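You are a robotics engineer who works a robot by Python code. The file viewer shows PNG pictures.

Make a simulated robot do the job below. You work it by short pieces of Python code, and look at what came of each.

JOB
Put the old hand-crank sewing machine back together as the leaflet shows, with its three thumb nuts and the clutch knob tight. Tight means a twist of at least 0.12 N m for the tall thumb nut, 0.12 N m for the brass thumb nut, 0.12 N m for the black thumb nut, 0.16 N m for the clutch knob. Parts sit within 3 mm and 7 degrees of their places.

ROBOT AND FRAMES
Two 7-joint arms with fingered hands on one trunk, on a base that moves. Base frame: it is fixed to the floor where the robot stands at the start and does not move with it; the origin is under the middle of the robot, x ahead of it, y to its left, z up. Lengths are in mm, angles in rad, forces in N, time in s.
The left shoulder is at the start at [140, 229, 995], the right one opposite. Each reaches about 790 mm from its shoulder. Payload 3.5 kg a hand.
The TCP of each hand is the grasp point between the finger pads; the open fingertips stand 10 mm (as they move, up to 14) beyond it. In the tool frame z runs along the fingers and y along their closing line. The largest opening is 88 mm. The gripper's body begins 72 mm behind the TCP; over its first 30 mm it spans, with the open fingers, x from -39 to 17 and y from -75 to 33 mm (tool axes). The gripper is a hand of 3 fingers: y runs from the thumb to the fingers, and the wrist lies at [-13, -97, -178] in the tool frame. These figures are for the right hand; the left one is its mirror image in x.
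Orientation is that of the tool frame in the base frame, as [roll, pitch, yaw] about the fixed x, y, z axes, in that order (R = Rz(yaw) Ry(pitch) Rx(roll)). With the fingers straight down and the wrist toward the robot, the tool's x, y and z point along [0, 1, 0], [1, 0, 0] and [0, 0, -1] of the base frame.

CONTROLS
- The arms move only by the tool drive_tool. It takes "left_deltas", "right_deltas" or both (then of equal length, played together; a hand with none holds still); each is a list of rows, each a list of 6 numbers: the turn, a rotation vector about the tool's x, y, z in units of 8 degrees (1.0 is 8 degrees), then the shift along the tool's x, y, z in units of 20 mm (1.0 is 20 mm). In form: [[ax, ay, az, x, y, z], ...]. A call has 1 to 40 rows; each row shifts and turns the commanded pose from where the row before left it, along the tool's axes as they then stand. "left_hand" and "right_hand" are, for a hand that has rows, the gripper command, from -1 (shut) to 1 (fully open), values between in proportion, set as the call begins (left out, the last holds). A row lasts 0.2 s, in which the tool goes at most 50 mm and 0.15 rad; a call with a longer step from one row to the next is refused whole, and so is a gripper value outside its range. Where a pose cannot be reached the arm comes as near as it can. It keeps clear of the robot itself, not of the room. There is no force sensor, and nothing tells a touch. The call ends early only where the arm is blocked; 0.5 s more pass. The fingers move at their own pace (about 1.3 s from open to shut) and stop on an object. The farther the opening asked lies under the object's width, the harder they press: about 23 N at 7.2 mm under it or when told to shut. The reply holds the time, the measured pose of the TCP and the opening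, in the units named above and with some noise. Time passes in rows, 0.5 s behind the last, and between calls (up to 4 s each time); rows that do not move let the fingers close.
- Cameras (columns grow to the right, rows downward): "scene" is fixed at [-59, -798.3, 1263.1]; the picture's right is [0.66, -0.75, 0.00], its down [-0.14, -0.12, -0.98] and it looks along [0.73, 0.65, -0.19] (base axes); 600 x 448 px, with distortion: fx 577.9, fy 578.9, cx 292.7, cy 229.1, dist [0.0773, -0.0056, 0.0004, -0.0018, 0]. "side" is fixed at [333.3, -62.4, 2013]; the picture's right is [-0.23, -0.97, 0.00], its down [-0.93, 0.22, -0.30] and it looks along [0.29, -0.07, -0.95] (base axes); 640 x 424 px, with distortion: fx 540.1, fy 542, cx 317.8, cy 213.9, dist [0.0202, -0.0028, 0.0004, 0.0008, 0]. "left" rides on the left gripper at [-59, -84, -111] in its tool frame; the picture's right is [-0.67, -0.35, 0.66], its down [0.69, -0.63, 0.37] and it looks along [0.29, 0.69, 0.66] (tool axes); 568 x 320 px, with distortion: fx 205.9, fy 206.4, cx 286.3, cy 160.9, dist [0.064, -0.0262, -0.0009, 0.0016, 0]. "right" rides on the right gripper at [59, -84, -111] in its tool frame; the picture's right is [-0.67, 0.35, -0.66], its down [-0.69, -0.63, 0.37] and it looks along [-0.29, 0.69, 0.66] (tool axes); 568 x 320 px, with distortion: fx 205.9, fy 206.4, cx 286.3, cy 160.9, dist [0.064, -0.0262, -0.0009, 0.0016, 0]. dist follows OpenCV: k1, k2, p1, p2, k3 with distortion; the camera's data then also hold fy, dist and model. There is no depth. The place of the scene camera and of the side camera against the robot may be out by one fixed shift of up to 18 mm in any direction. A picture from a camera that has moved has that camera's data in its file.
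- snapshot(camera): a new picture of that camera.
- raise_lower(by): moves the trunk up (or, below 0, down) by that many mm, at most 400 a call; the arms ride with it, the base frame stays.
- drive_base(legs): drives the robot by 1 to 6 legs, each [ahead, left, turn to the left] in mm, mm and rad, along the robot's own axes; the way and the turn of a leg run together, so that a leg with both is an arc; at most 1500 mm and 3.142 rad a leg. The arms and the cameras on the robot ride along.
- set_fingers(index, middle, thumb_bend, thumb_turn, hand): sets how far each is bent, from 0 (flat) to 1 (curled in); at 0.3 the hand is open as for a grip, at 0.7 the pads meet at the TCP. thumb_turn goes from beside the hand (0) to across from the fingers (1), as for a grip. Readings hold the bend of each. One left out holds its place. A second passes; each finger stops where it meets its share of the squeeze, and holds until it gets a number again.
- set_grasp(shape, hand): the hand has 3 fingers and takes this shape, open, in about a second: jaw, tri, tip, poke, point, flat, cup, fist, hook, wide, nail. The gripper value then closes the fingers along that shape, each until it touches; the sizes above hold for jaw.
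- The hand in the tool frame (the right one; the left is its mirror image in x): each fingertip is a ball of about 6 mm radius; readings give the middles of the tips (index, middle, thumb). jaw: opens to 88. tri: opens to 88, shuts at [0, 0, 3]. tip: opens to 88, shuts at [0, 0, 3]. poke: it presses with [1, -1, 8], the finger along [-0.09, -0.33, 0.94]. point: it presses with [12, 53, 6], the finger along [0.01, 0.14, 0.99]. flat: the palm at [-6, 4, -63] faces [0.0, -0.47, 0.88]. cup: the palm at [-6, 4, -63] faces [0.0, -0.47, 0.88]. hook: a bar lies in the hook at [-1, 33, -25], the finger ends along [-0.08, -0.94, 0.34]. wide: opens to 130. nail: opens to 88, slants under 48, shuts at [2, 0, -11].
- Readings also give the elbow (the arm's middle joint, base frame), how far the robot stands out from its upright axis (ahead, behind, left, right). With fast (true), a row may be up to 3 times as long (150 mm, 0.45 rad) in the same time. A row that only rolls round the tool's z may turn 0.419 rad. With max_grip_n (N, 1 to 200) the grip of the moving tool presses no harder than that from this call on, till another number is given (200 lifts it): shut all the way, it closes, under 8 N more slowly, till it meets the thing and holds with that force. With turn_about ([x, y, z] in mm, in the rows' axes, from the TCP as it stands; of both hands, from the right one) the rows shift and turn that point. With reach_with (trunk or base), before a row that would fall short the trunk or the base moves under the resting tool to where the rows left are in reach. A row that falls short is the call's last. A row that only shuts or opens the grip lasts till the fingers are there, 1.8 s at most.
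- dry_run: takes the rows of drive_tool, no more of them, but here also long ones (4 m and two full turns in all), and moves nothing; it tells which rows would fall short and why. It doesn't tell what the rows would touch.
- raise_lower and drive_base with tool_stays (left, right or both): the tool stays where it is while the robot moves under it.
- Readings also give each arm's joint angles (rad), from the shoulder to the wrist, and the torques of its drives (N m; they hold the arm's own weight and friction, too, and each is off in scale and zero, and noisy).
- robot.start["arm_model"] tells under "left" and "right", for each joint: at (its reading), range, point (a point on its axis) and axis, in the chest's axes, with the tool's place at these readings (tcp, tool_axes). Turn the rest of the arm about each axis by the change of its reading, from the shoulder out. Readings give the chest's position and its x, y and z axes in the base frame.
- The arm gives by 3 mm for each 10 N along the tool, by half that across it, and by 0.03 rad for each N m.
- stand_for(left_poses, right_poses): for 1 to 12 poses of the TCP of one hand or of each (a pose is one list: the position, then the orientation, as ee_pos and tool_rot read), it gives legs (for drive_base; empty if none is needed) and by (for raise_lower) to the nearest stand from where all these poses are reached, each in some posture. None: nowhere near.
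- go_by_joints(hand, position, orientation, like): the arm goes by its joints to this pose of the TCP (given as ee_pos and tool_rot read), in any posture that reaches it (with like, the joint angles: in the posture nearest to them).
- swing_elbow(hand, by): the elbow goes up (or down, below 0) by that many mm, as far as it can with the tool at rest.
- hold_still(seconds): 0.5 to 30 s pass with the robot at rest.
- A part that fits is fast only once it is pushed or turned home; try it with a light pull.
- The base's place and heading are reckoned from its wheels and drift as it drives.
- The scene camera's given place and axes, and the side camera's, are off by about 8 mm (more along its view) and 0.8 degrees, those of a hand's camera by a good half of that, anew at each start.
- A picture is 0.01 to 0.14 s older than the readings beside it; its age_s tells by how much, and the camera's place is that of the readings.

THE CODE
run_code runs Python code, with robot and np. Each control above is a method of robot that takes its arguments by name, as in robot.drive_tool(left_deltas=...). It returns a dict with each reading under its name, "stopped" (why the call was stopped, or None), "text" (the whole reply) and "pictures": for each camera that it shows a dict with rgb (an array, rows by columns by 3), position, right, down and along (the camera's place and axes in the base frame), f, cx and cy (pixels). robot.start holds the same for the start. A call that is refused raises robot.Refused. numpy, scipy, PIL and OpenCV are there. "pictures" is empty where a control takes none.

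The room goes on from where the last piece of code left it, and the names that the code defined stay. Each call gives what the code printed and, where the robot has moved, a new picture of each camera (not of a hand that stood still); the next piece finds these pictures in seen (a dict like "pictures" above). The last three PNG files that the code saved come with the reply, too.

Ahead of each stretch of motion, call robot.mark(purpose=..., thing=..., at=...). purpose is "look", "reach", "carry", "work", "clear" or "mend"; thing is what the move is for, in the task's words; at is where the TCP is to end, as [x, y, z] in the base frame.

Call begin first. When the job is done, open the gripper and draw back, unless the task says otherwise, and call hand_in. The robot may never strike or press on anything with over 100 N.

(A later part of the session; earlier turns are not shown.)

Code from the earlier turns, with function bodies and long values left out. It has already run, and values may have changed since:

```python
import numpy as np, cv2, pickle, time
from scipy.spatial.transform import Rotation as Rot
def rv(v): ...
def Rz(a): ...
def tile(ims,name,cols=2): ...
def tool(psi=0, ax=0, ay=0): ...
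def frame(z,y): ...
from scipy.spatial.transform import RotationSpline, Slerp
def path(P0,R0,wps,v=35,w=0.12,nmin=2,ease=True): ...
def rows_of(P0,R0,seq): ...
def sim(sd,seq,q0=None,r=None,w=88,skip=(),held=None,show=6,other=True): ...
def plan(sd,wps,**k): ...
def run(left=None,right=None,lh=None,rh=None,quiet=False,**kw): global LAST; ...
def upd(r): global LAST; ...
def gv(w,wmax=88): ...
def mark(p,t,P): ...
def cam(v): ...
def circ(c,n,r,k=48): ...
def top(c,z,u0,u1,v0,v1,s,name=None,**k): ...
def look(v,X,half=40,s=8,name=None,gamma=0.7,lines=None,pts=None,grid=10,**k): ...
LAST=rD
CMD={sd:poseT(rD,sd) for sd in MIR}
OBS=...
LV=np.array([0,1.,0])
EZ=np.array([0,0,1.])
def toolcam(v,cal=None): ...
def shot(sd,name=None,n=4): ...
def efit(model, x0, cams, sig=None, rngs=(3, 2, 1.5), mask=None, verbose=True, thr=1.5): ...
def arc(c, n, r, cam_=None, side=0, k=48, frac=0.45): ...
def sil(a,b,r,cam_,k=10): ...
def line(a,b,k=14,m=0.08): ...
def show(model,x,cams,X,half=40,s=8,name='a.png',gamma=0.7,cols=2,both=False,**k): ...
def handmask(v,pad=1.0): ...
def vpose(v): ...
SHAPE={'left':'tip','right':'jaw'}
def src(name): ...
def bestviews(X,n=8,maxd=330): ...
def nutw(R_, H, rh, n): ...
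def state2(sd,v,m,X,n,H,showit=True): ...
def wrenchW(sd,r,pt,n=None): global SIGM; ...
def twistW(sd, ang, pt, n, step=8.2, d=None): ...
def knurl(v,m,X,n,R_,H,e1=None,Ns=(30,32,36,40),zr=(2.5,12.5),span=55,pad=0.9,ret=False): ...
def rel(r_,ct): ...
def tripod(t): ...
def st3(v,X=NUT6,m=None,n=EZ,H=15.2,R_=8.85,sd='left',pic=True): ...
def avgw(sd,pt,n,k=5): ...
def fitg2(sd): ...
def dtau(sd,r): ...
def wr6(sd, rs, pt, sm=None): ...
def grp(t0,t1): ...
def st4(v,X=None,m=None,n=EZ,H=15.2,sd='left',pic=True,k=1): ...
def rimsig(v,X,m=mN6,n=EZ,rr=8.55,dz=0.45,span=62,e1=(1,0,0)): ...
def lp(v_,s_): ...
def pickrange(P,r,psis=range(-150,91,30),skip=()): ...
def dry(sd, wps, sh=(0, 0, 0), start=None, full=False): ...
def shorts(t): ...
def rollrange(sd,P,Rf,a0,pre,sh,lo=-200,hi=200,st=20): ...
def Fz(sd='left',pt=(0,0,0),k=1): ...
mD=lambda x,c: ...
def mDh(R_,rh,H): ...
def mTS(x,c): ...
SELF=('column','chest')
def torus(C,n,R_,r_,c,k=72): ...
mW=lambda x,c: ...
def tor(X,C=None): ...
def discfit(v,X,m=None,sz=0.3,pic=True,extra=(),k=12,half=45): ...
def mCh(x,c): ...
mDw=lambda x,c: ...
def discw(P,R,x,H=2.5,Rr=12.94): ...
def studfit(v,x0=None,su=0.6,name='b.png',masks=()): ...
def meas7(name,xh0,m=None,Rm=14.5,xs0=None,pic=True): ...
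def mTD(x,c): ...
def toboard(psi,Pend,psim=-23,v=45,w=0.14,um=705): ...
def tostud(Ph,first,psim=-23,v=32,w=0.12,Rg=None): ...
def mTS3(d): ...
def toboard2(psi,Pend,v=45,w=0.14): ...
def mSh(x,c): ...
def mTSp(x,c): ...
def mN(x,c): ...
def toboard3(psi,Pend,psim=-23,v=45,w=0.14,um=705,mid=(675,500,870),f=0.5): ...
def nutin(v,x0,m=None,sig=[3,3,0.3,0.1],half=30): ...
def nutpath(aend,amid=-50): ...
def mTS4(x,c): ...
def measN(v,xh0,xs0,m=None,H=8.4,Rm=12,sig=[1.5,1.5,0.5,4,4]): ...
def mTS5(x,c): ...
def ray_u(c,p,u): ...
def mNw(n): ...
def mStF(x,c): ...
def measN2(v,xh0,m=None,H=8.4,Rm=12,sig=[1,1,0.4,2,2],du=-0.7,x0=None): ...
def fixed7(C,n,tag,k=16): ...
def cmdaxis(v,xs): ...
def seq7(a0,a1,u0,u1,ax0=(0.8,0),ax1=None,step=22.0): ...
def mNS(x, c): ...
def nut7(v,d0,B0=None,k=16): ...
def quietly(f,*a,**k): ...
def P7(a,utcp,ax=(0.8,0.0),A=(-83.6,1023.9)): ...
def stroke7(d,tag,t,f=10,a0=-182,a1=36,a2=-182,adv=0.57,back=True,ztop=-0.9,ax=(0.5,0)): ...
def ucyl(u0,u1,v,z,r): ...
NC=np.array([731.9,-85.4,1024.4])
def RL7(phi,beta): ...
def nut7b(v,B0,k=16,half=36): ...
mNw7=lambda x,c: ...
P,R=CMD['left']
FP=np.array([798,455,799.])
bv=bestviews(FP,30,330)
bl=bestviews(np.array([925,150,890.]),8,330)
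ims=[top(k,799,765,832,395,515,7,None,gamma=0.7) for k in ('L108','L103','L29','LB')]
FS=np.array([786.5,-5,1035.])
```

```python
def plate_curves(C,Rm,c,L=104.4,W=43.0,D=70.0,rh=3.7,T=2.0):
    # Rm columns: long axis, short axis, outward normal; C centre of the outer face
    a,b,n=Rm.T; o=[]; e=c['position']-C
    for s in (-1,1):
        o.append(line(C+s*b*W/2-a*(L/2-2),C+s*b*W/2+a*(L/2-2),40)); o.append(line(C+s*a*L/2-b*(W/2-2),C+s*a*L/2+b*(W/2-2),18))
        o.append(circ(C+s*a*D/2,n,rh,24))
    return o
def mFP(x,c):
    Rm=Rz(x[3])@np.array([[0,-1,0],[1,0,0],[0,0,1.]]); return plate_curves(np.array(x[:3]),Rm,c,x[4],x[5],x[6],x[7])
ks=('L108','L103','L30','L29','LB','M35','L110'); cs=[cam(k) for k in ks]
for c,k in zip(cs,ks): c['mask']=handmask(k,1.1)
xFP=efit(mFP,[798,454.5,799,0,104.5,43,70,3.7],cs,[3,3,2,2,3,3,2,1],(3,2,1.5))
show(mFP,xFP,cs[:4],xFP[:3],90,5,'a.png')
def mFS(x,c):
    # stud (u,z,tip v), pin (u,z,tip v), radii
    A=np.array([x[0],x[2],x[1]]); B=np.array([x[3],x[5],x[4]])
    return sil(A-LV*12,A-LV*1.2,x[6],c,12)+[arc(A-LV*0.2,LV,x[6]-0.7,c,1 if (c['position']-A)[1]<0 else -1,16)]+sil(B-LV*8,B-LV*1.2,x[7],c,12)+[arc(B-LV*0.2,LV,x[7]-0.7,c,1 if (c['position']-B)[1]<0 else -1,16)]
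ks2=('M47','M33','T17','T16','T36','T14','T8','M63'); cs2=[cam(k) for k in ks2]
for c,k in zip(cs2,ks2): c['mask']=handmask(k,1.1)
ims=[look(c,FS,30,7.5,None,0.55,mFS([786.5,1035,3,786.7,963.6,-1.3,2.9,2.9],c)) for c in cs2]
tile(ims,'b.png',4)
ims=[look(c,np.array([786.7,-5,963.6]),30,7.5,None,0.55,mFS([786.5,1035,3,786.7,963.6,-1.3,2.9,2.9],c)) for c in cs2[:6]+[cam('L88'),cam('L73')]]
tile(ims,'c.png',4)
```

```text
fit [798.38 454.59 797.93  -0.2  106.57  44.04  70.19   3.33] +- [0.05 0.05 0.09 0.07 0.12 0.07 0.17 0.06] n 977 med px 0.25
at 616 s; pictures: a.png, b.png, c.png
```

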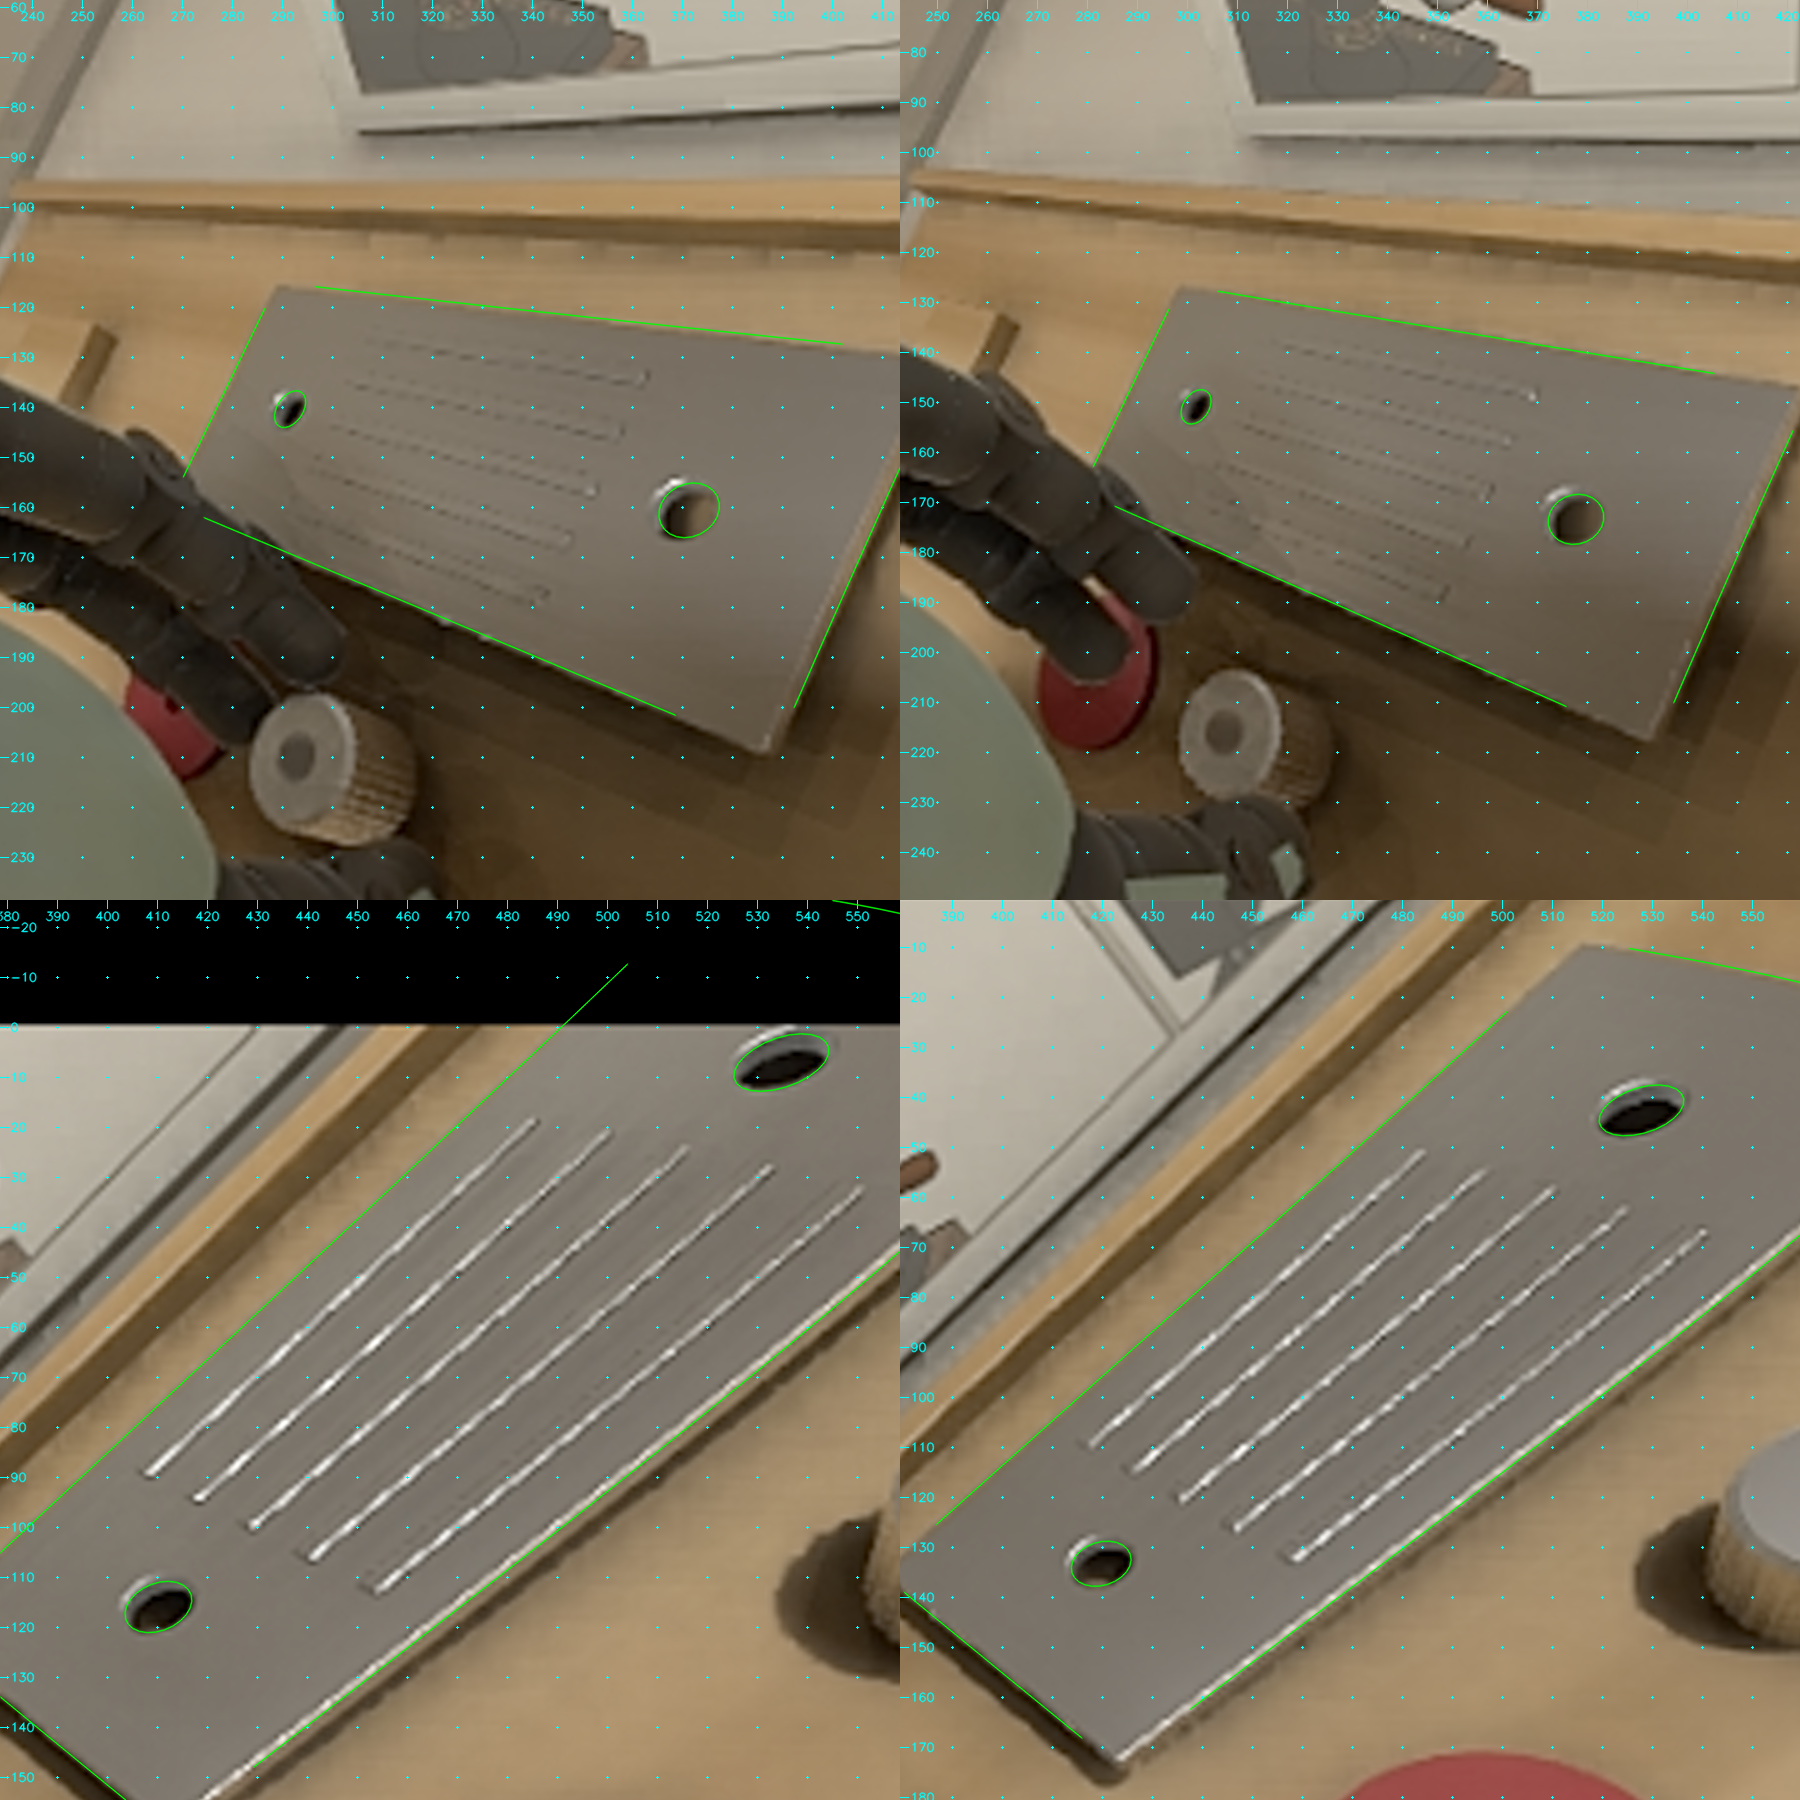

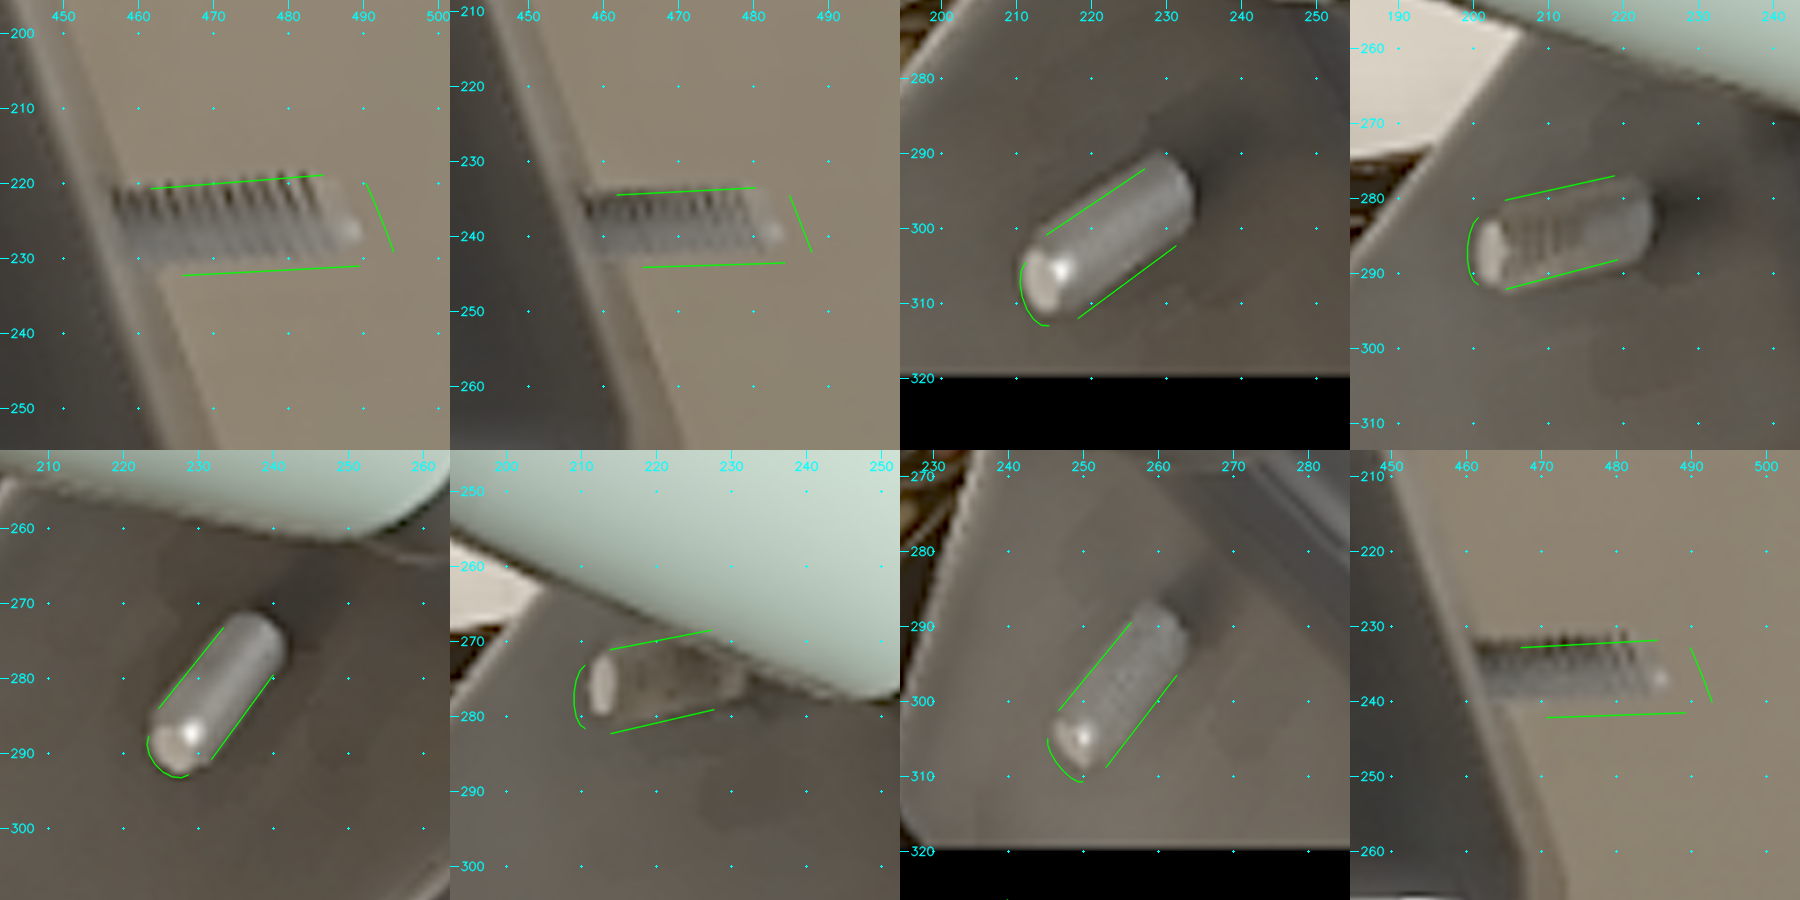

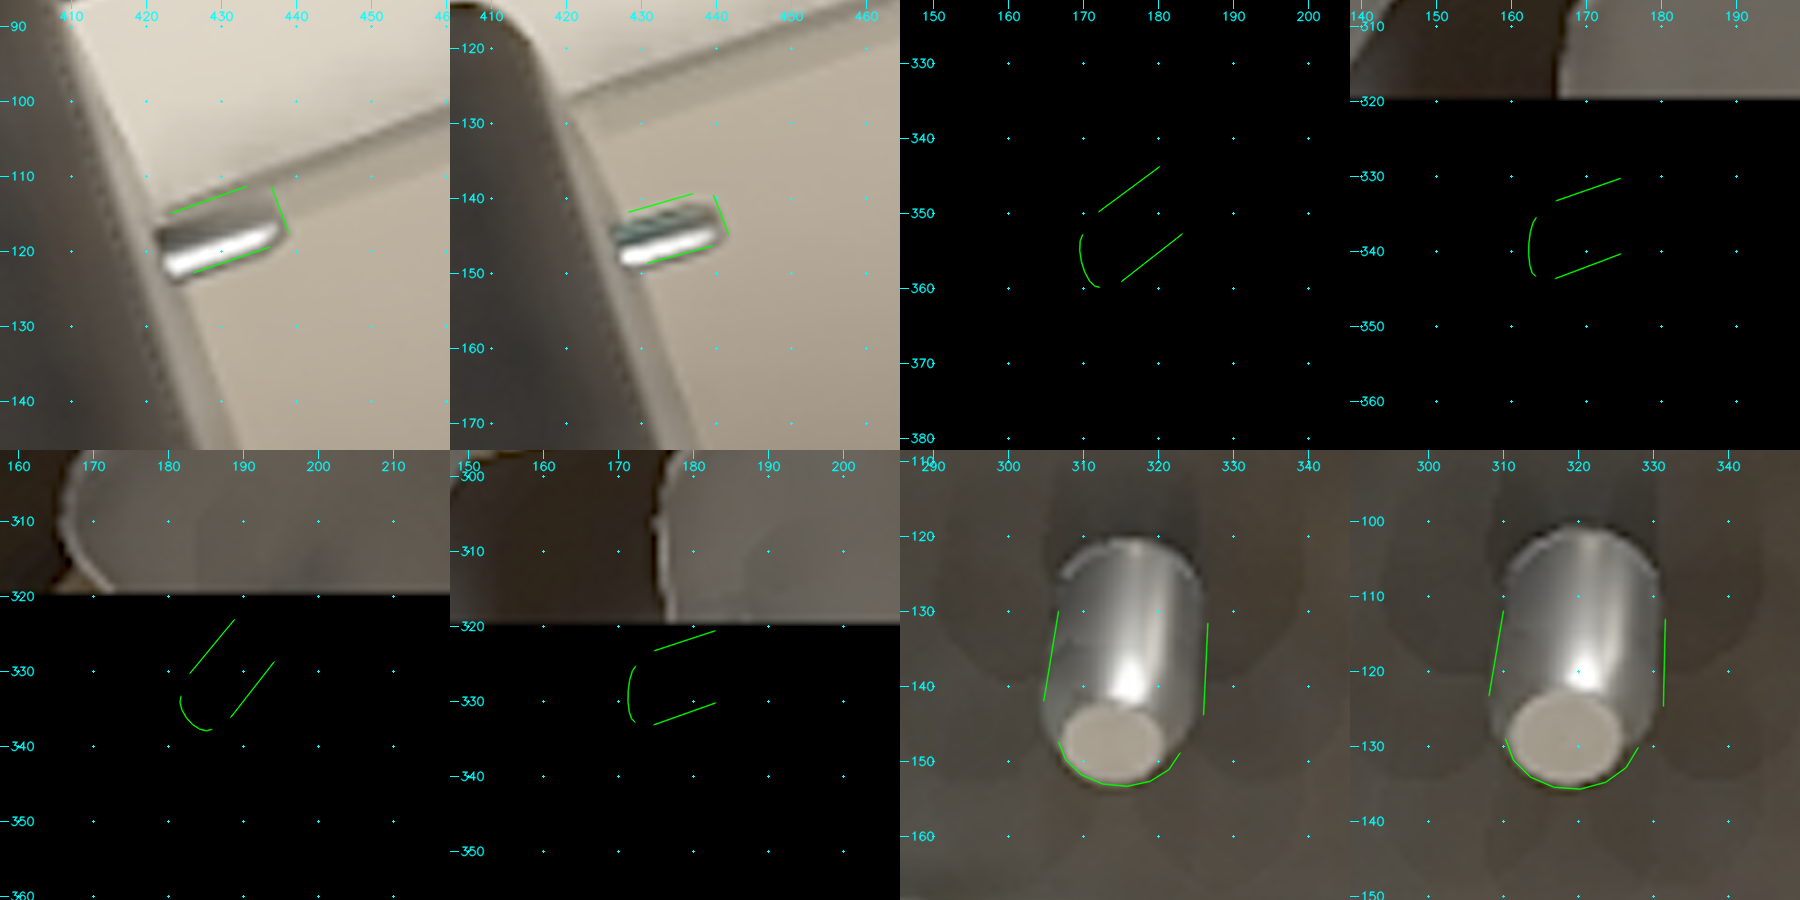

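```python
def mFS(x,c):
    A=np.array([x[0],x[2],x[1]]); B=np.array([x[3],x[5],x[4]]); o=[]
    for Q,L,r_ in ((A,11,x[6]),(B,8,x[7])):
        o+=sil(Q-LV*L,Q-LV*2,r_,c,12); e=(c['position']-Q); 
        o+=[circ(Q,LV,1.7,16)] if e[1]>0.3*np.linalg.norm(e) else [line(Q-EZ*1.2,Q+EZ*1.2,4)]
    return o
ks2=('M47','M33','T17','T16','T36','T8','M63','M58','L88','L73'); cs2=[cam(k) for k in ks2]
for c,k in zip(cs2,ks2): c['mask']=handmask(k,1.1)
xFS=efit(mFS,[786.6,1034.4,2,786.7,964.3,-1.5,2.8,2.8],cs2,[2]*6+[.5,.5],(3,2,1.5),thr=1.0)
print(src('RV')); print(OBS['lip'](np.array([[830,450,795.],[838,450,805.],[838,450,795.]])))
RF=frame([0,-1,0],[1,0,0]); print(RF.round(1))
P,R0=CMD['left']
FC=np.array([798.3,454.6,798.0])
def toplate(psim,mid1,mid2):
    sl=Slerp([0,1],Rot.from_matrix(np.array([R0,tool(psim)])))
    wps=[(np.array(mid1,float),sl(0.25).as_matrix()),(np.array(mid2,float),sl(1).as_matrix()),(np.array([785,430,880.]),tool(psim*0.2)),(FC+[-1,-1.5,32],tool(0))]
    return plan('left',wps,v=45,w=0.14)
for psim,m1,m2 in ((-45,(700,-20,1060),(735,260,980)),(-30,(700,0,1055),(740,300,960))):
    s_=toplate(psim,m1,m2)
    q,wo,Q=sim('left',s_,w=36,skip=SELF,show=5)
    sl=Slerp([0,1],Rot.from_matrix(np.array([tool(0),RF])))
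    s2=path(*s_[-1],[(FC+[0,0,3],tool(0)),(FC+[-2,-5,50],tool(0)),(np.array([785,250,960.]),sl(0.55).as_matrix()),(np.array([786,80,999.]),RF),(np.array([786,-5,999.]),RF)],v=120,w=0.3)
    print(len(s_),robot.dry_run(left_deltas=rows_of(*CMD['left'],s_[(len(s_)-1)%2::2]+s2))['text'].split('\n')[0])
    sim('left',s2,q0=q,w=44,skip=list(SELF)+['fplate','fstud'],show=6)
```

```text
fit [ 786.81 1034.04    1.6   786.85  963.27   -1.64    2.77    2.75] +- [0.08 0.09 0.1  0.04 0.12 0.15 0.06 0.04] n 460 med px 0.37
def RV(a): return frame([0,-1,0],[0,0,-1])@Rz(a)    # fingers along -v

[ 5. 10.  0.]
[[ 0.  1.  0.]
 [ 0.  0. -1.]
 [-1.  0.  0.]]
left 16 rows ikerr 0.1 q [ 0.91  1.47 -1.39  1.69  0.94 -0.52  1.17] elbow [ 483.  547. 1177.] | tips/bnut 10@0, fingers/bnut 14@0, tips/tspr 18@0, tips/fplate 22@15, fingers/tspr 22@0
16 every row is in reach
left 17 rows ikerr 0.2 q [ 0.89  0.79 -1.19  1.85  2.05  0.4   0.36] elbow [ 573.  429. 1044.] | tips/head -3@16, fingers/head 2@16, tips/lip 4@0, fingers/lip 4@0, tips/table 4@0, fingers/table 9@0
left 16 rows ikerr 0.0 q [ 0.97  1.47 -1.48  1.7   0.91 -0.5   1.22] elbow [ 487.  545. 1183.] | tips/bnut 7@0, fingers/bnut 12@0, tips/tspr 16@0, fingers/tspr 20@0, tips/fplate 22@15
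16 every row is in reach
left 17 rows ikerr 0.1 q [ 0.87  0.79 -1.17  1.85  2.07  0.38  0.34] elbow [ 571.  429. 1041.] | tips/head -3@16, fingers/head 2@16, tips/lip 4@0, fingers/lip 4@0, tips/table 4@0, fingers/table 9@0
at 616 s; pictures: scene, side
```

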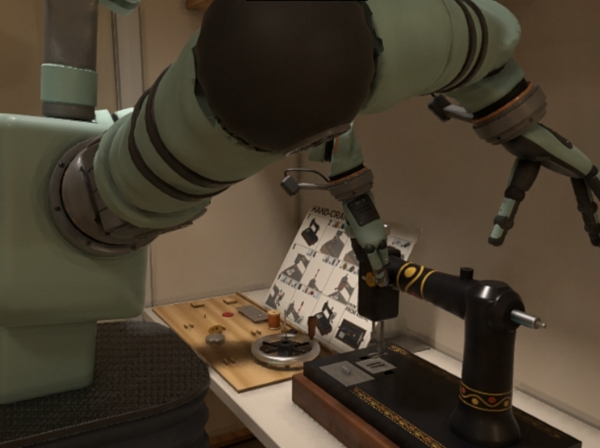

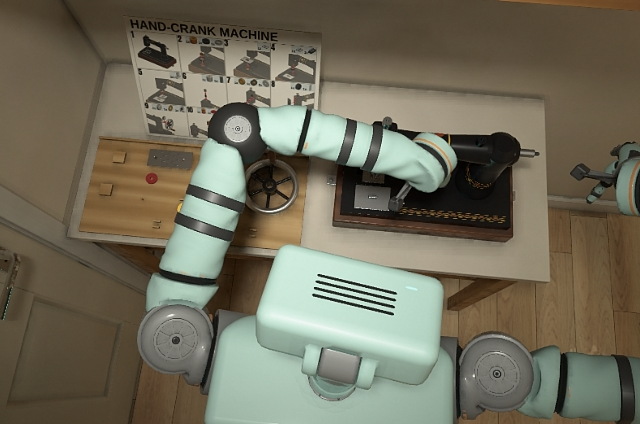

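```python
P,R0=CMD['left']
sl=Slerp([0,1],Rot.from_matrix(np.array([R0,tool(-45)])))
wps=[(P+[-14,12,14],sl(0.05).as_matrix()),(np.array([700,-5,1062.]),sl(0.3).as_matrix()),(np.array([735,260,980.]),tool(-45)),(np.array([785,430,880.]),tool(-9)),(FC+[-1,-1.5,32],tool(0))]
s_=plan('left',wps,v=45,w=0.14)
q,wo,Q=sim('left',s_,w=36,skip=SELF,show=5); print({k:round(x[0]) for k,x in wo.items() if k[1] in('handle','wallL','leaflet') and x[0]<90})
t=robot.dry_run(left_deltas=rows_of(*CMD['left'],s_))['text'].split('\n')[0]; print(len(s_),t)
SHAPE['left']='jaw'; sim('left',s_[-1:],q0=q,w=88,skip=SELF,show=4); SHAPE['left']='tip'
def mFPt(x,c):
    Rm=Rz(x[3])@np.array([[0,-1,0],[1,0,0],[0,0,1.]]); return plate_model(np.array(x[:3]),Rm,c)
def plate_model(C,Rm,c,L=105.6,W=43.4,D=70.4,rh=3.6,T=2.0):
    a,b,n=Rm.T; o=[]; e=c['position']-C
    for s in (-1,1):
        k=T if (e-s*b*W/2)@(s*b)>0 else 0; o.append(line(C-n*k+s*b*W/2-a*(L/2-2),C-n*k+s*b*W/2+a*(L/2-2),40))
        k=T if (e-s*a*L/2)@(s*a)>0 else 0; o.append(line(C-n*k+s*a*L/2-b*(W/2-2),C-n*k+s*a*L/2+b*(W/2-2),18))
        o.append(arc(C+s*a*D/2,n,rh,c,1,32,frac=0.5)); o.append(arc(C+s*a*D/2-n*T,n,rh,c,-1,24,frac=0.3))
    return o
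cs=[cam(k) for k in ks]
for c,k in zip(cs,ks): c['mask']=handmask(k,1.1)
xFP=efit(mFPt,[798.3,454.6,799,-0.2],cs,[3,3,2,2],(2,1.5))
if 'every row' in t and min(x[0] for x in wo.values())>5:
    mark('reach','face plate',FC+[0,-1.5,3])
    r=run(left=s_)
    r=upd(robot.set_grasp(shape='jaw',hand='left')); SHAPE['left']='jaw'
    shot('left','P0',12); c=cam('P0'); c['mask']=handmask('P0',1.0)
    xp=efit(mFPt,xFP,[c],[3,3,0.5,1],(4,3,2,1.5)); P,R=vpose('P0'); print(R.T@(xp[:3]-P)); show(mFPt,xp,[c],xp[:3],80,5,'a.png',0.6,both=True)
```

```text
left 16 rows ikerr 0.1 q [ 0.91  1.47 -1.39  1.69  0.94 -0.52  1.17] elbow [ 483.  547. 1177.] | tips/fplate 22@15, tips/bnut 23@0, fingers/fplate 27@15, fingers/bnut 27@1, tips/lip 29@15
{('tips', 'leaflet'): 46, ('fingers', 'leaflet'): 44, ('palm', 'leaflet'): 87, ('fore', 'wallL'): 64, ('fore', 'handle'): 89, ('elbow', 'wallL'): 56, ('upper', 'wallL'): 64}
16 every row is in reach
left 1 rows ikerr 0.0 q [ 0.91  1.47 -1.39  1.69  0.94 -0.52  1.17] elbow [ 483.  547. 1177.] | tips/leaflet 24@0, fingers/leaflet 26@0, tips/lip 26@0, tips/fplate 30@0
fit [798.38 454.75 798.55  -0.34] +- [0.05 0.06 0.08 0.08] n 1022 med px 0.38
NOTE ["left joints allow a turn about the tool's z of: [0.175, -1.571]"]
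left P [795.6 456.9 833. ] err [-1.7  3.8  3. ] rot [ 0.   0.1 -0.3] w 37.9 q [ 0.92  1.5  -1.4   1.73  0.93 -0.52  1.18] elb [ 484.  551. 1184.] stop None
P0 ee-cmd [-0.5  1.4  3.6] cam-cmd [-1.4  1.9  3.4] rot [ 0.11  0.12 -0.39]
fit [798.66 454.42 798.63  -0.03] +- [0.23 0.14 0.38 0.23] n 126 med px 0.15
[-0.35  2.36 34.88]
at 621 s; pictures: scene, left, side, a.png
```

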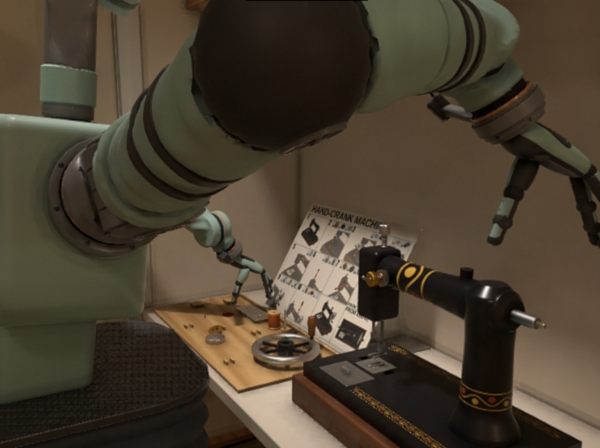

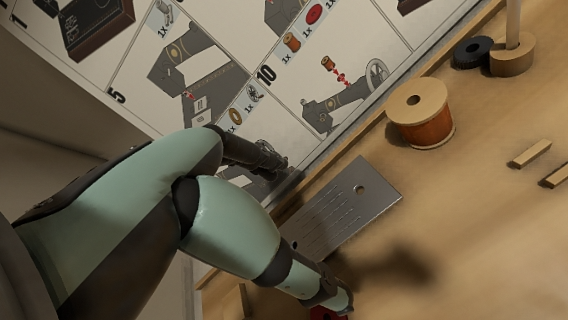

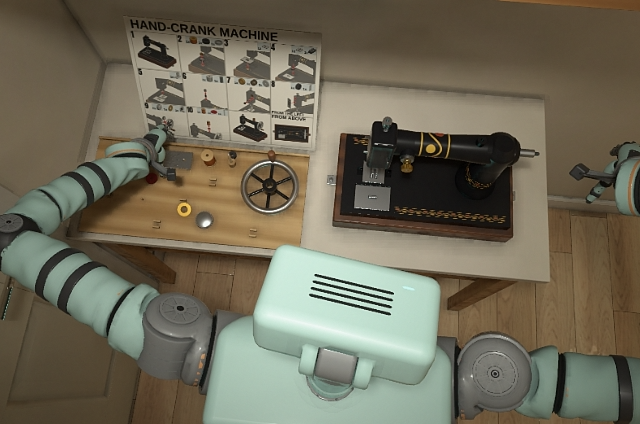

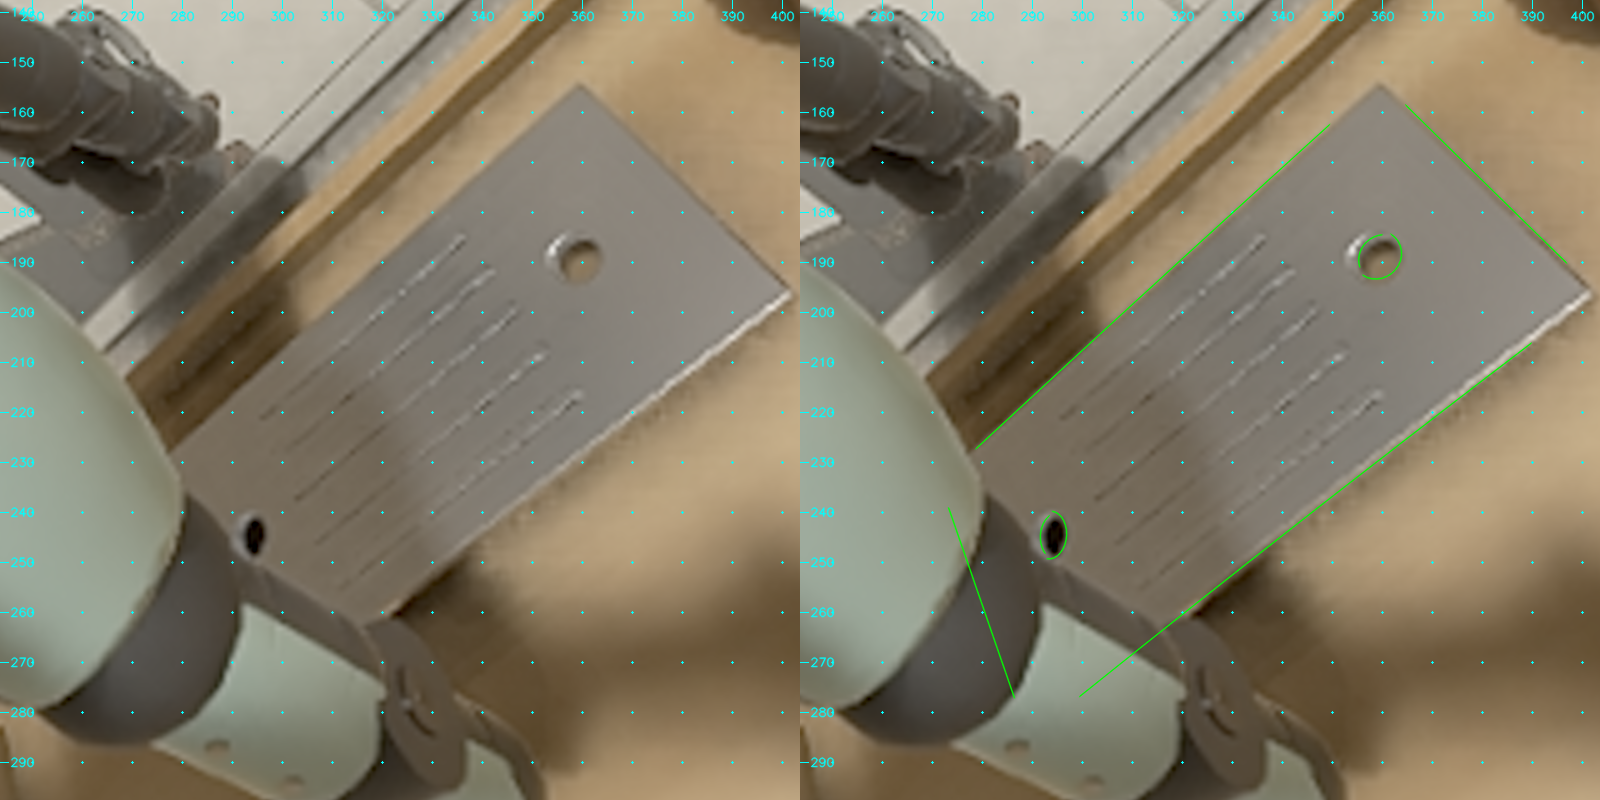

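```python
P,R=CMD['left']; Pv,Rv=vpose('P0'); xin=Rv.T@(xp[:3]-Pv)
d=Rv@(xin-np.array([1.8,1.3,2.2]))
fr=[(0.3,0.05),(0.7,0.17),(1,0.36),(1,0.58),(1,0.78),(1,0.93),(1,1.0)]
r=run(left=[(P+d*np.array([a,a,f]),R) for a,f in fr],lh=gv(52),max_grip_n=30); print(LAST['left_fingertips'],Fz())
def platein(v,x0,sig=[3,3,0.3,1]):
    shot('left',v,12); c=cam(v); c['mask']=handmask(v,1.0)
    xp=efit(mFPt,x0,[c],sig,(3,2,1.5)); P,R=vpose(v); xin=R.T@(xp[:3]-P); print('in tool',xin); t=np.array(LAST['left_fingertips'])
    look(c,xp[:3]+[0,-10,0],80,6,'a.png',0.6,mFPt(xp,c),{k_:P+R@t_ for k_,t_ in zip('imt',t)}); return xp,xin
xp,xin=platein('P1',[*xp[:2],798.6,xp[3]])
```

```text
NOTE ["left joints allow a turn about the tool's z of: [0.175, -1.571]"]
left P [795.9 450.1 799.3] err [-2.3 -1.   2. ] rot [ 0.2  0.1 -0.3] w 52.4 q [ 0.84  1.42 -1.36  1.66  0.82 -0.51  1.24] elb [ 486.  548. 1156.] stop None
[[-4.7, 32.1, 4.0], [9.2, 31.7, 3.1], [-0.2, -32.1, 3.2]] [ 1.6 -0.2 -1.9]
P1 ee-cmd [-2.3 -1.   2. ] cam-cmd [-2.9 -0.8  1.7] rot [ 0.11  0.18 -0.37]
fit [797.45 454.8  798.83  -0.34] +- [0.25 0.17 0.27 0.35] n 86 med px 0.22
in tool [4.68 1.74 0.34]
at 623 s; pictures: scene, left, side, a.png
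```

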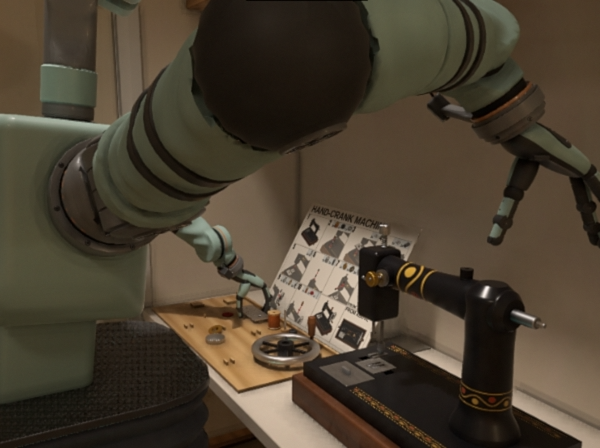

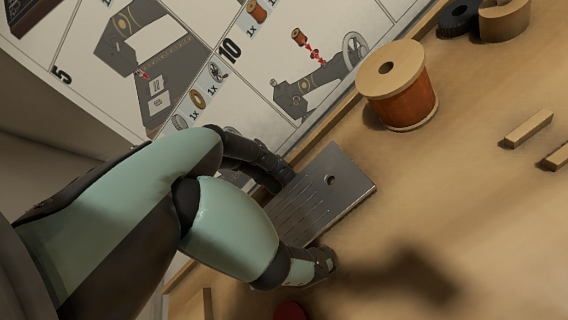

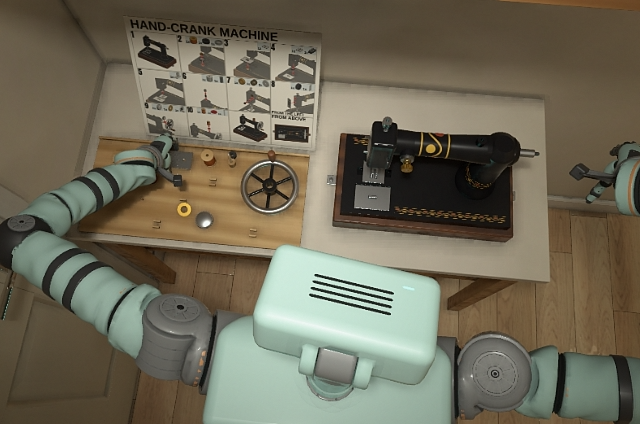

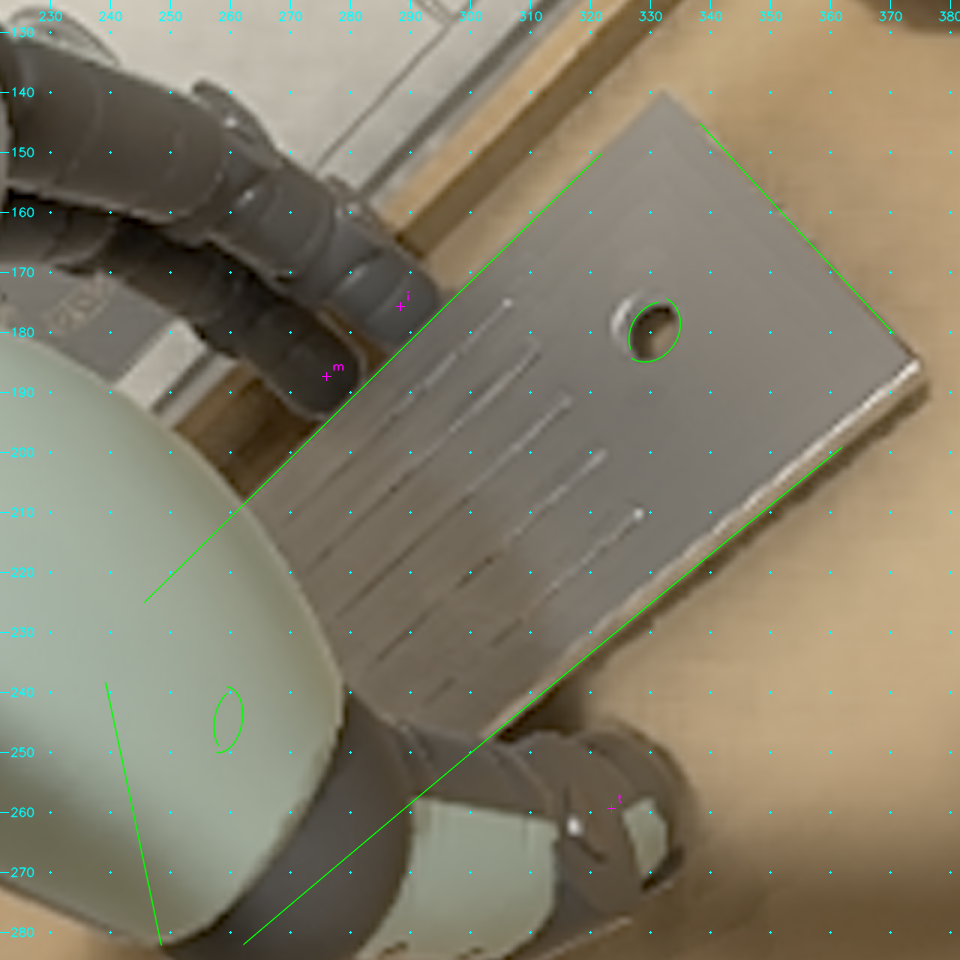

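```python
P,R=CMD['left']
d=R@np.array([2.9,1.5,-1.6])
r=run(left=[(P+d,R),(P+d,R)],quiet=True)
xp,xin=platein('P2',[*xp[:2],798.7,xp[3]])
```

```text
NOTE ["left joints allow a turn about the tool's z of: [0.175, -1.571]"]
P2 ee-cmd [-1.  -0.9  2.2] cam-cmd [-1.5 -2.1  1.6] rot [-0.03  0.08 -0.35]
fit [798.39 454.33 798.99  -0.6 ] +- [0.27 0.14 0.28 0.31] n 98 med px 0.25
in tool [ 1.89 -0.15  1.83]
at 623 s; pictures: scene, left, side, a.png
```

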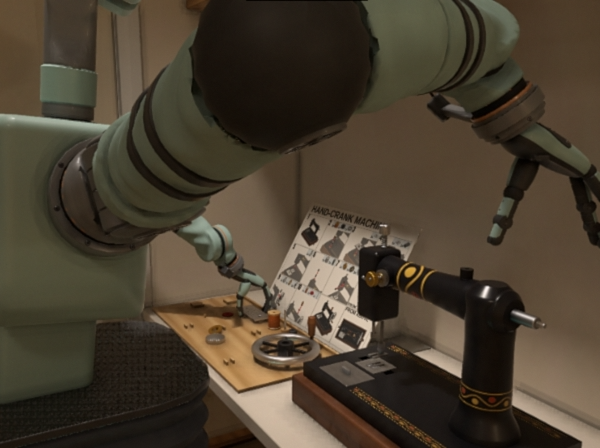

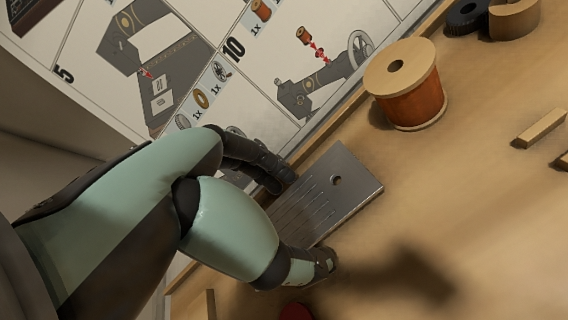

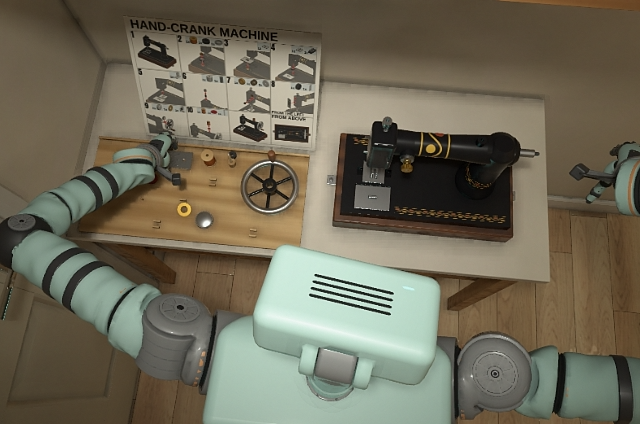

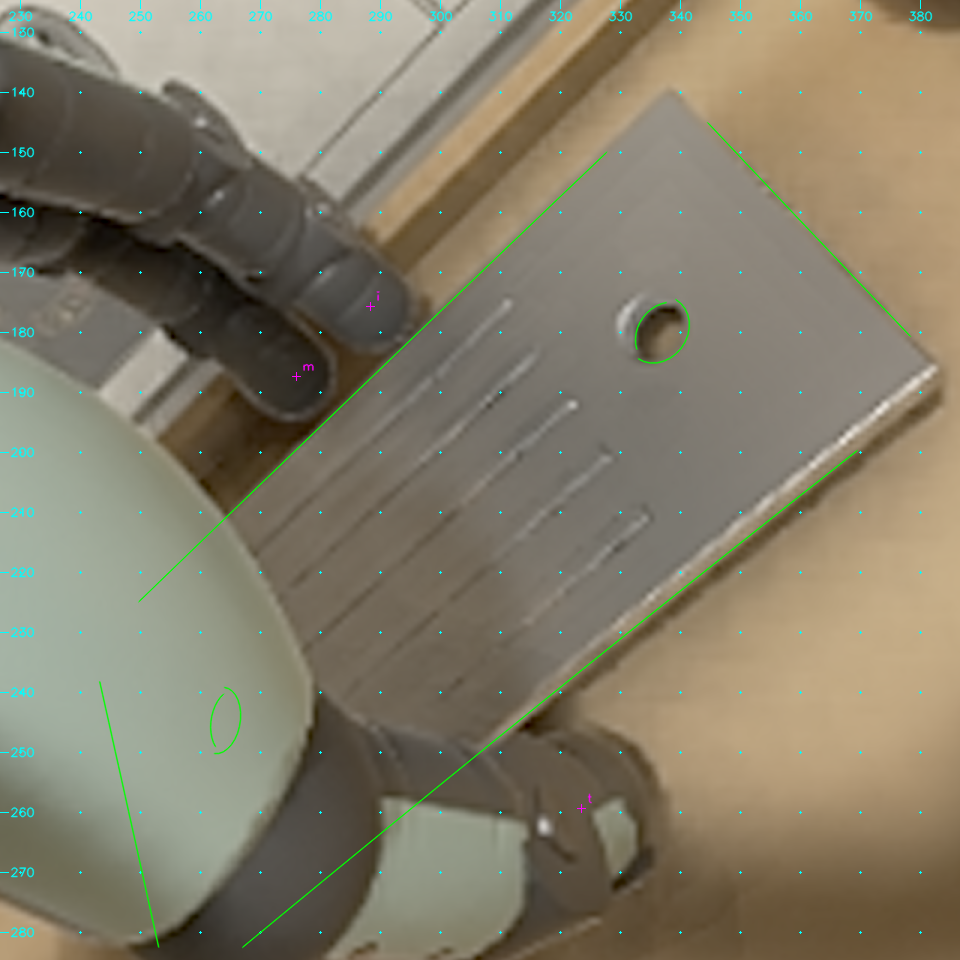

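```python
r=run(left=[CMD['left']]*3,lh=-1,max_grip_n=7,quiet=True); print(LAST['left_fingertips'],Fz())
mark('carry','face plate',[786.8,-5,1000])
P,R=CMD['left']
r=run(left=[(P+[0,0,d],R) for d in (2,5,10,16)]); print(LAST['left_fingertips'])
def plateR(x): return rv(np.radians([x[3],x[4],0]))@Rz(x[5])@np.array([[1,0,0],[0,-1,0],[0,0,-1.]])
def mPh(x,c): return plate_model(np.array(x[:3]),plateR(x),c,T=2.3)
shot('left','P3',12)
c=toolcam('P3'); c['mask']=handmask('P3',1.0)
xh=efit(mPh,[*xin,0,0,0],[c],[2,2,0.7,3,3,3],(3,2,1.5)); look(c,xh[:3]+[-14,0,0],80,6,'a.png',0.6,mPh(xh,c))
```

```text
NOTE ["left joints allow a turn about the tool's z of: [0.175, -1.571]"]
[[-4.9, 25.9, 3.8], [8.5, 25.9, 3.0], [-0.4, -27.3, 3.0]] [ 0.9  0.  -1.2]
NOTE ["left joints allow a turn about the tool's z of: [0.175, -1.571]"]
left P [797.2 453.5 815.1] err [-2.6 -0.4  0.2] rot [ 0.2  0.1 -0.3] w 38.9 q [ 0.88  1.46 -1.38  1.69  0.88 -0.52  1.2 ] elb [ 485.  550. 1168.] stop None
[[-4.4, 24.8, 3.2], [9.4, 24.9, 3.4], [-0.4, -27.3, 3.0]]
P3 ee-cmd [-2.6 -0.4  0.2] cam-cmd [-2.  -1.  -0.2] rot [ 0.02  0.11 -0.27]
fit [ 1.68 -1.29  1.68 -2.64 -2.56 -1.03] +- [0.13 0.31 0.47 0.82 0.66 0.45] n 91 med px 0.17
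at 626 s; pictures: scene, left, side, a.png
```

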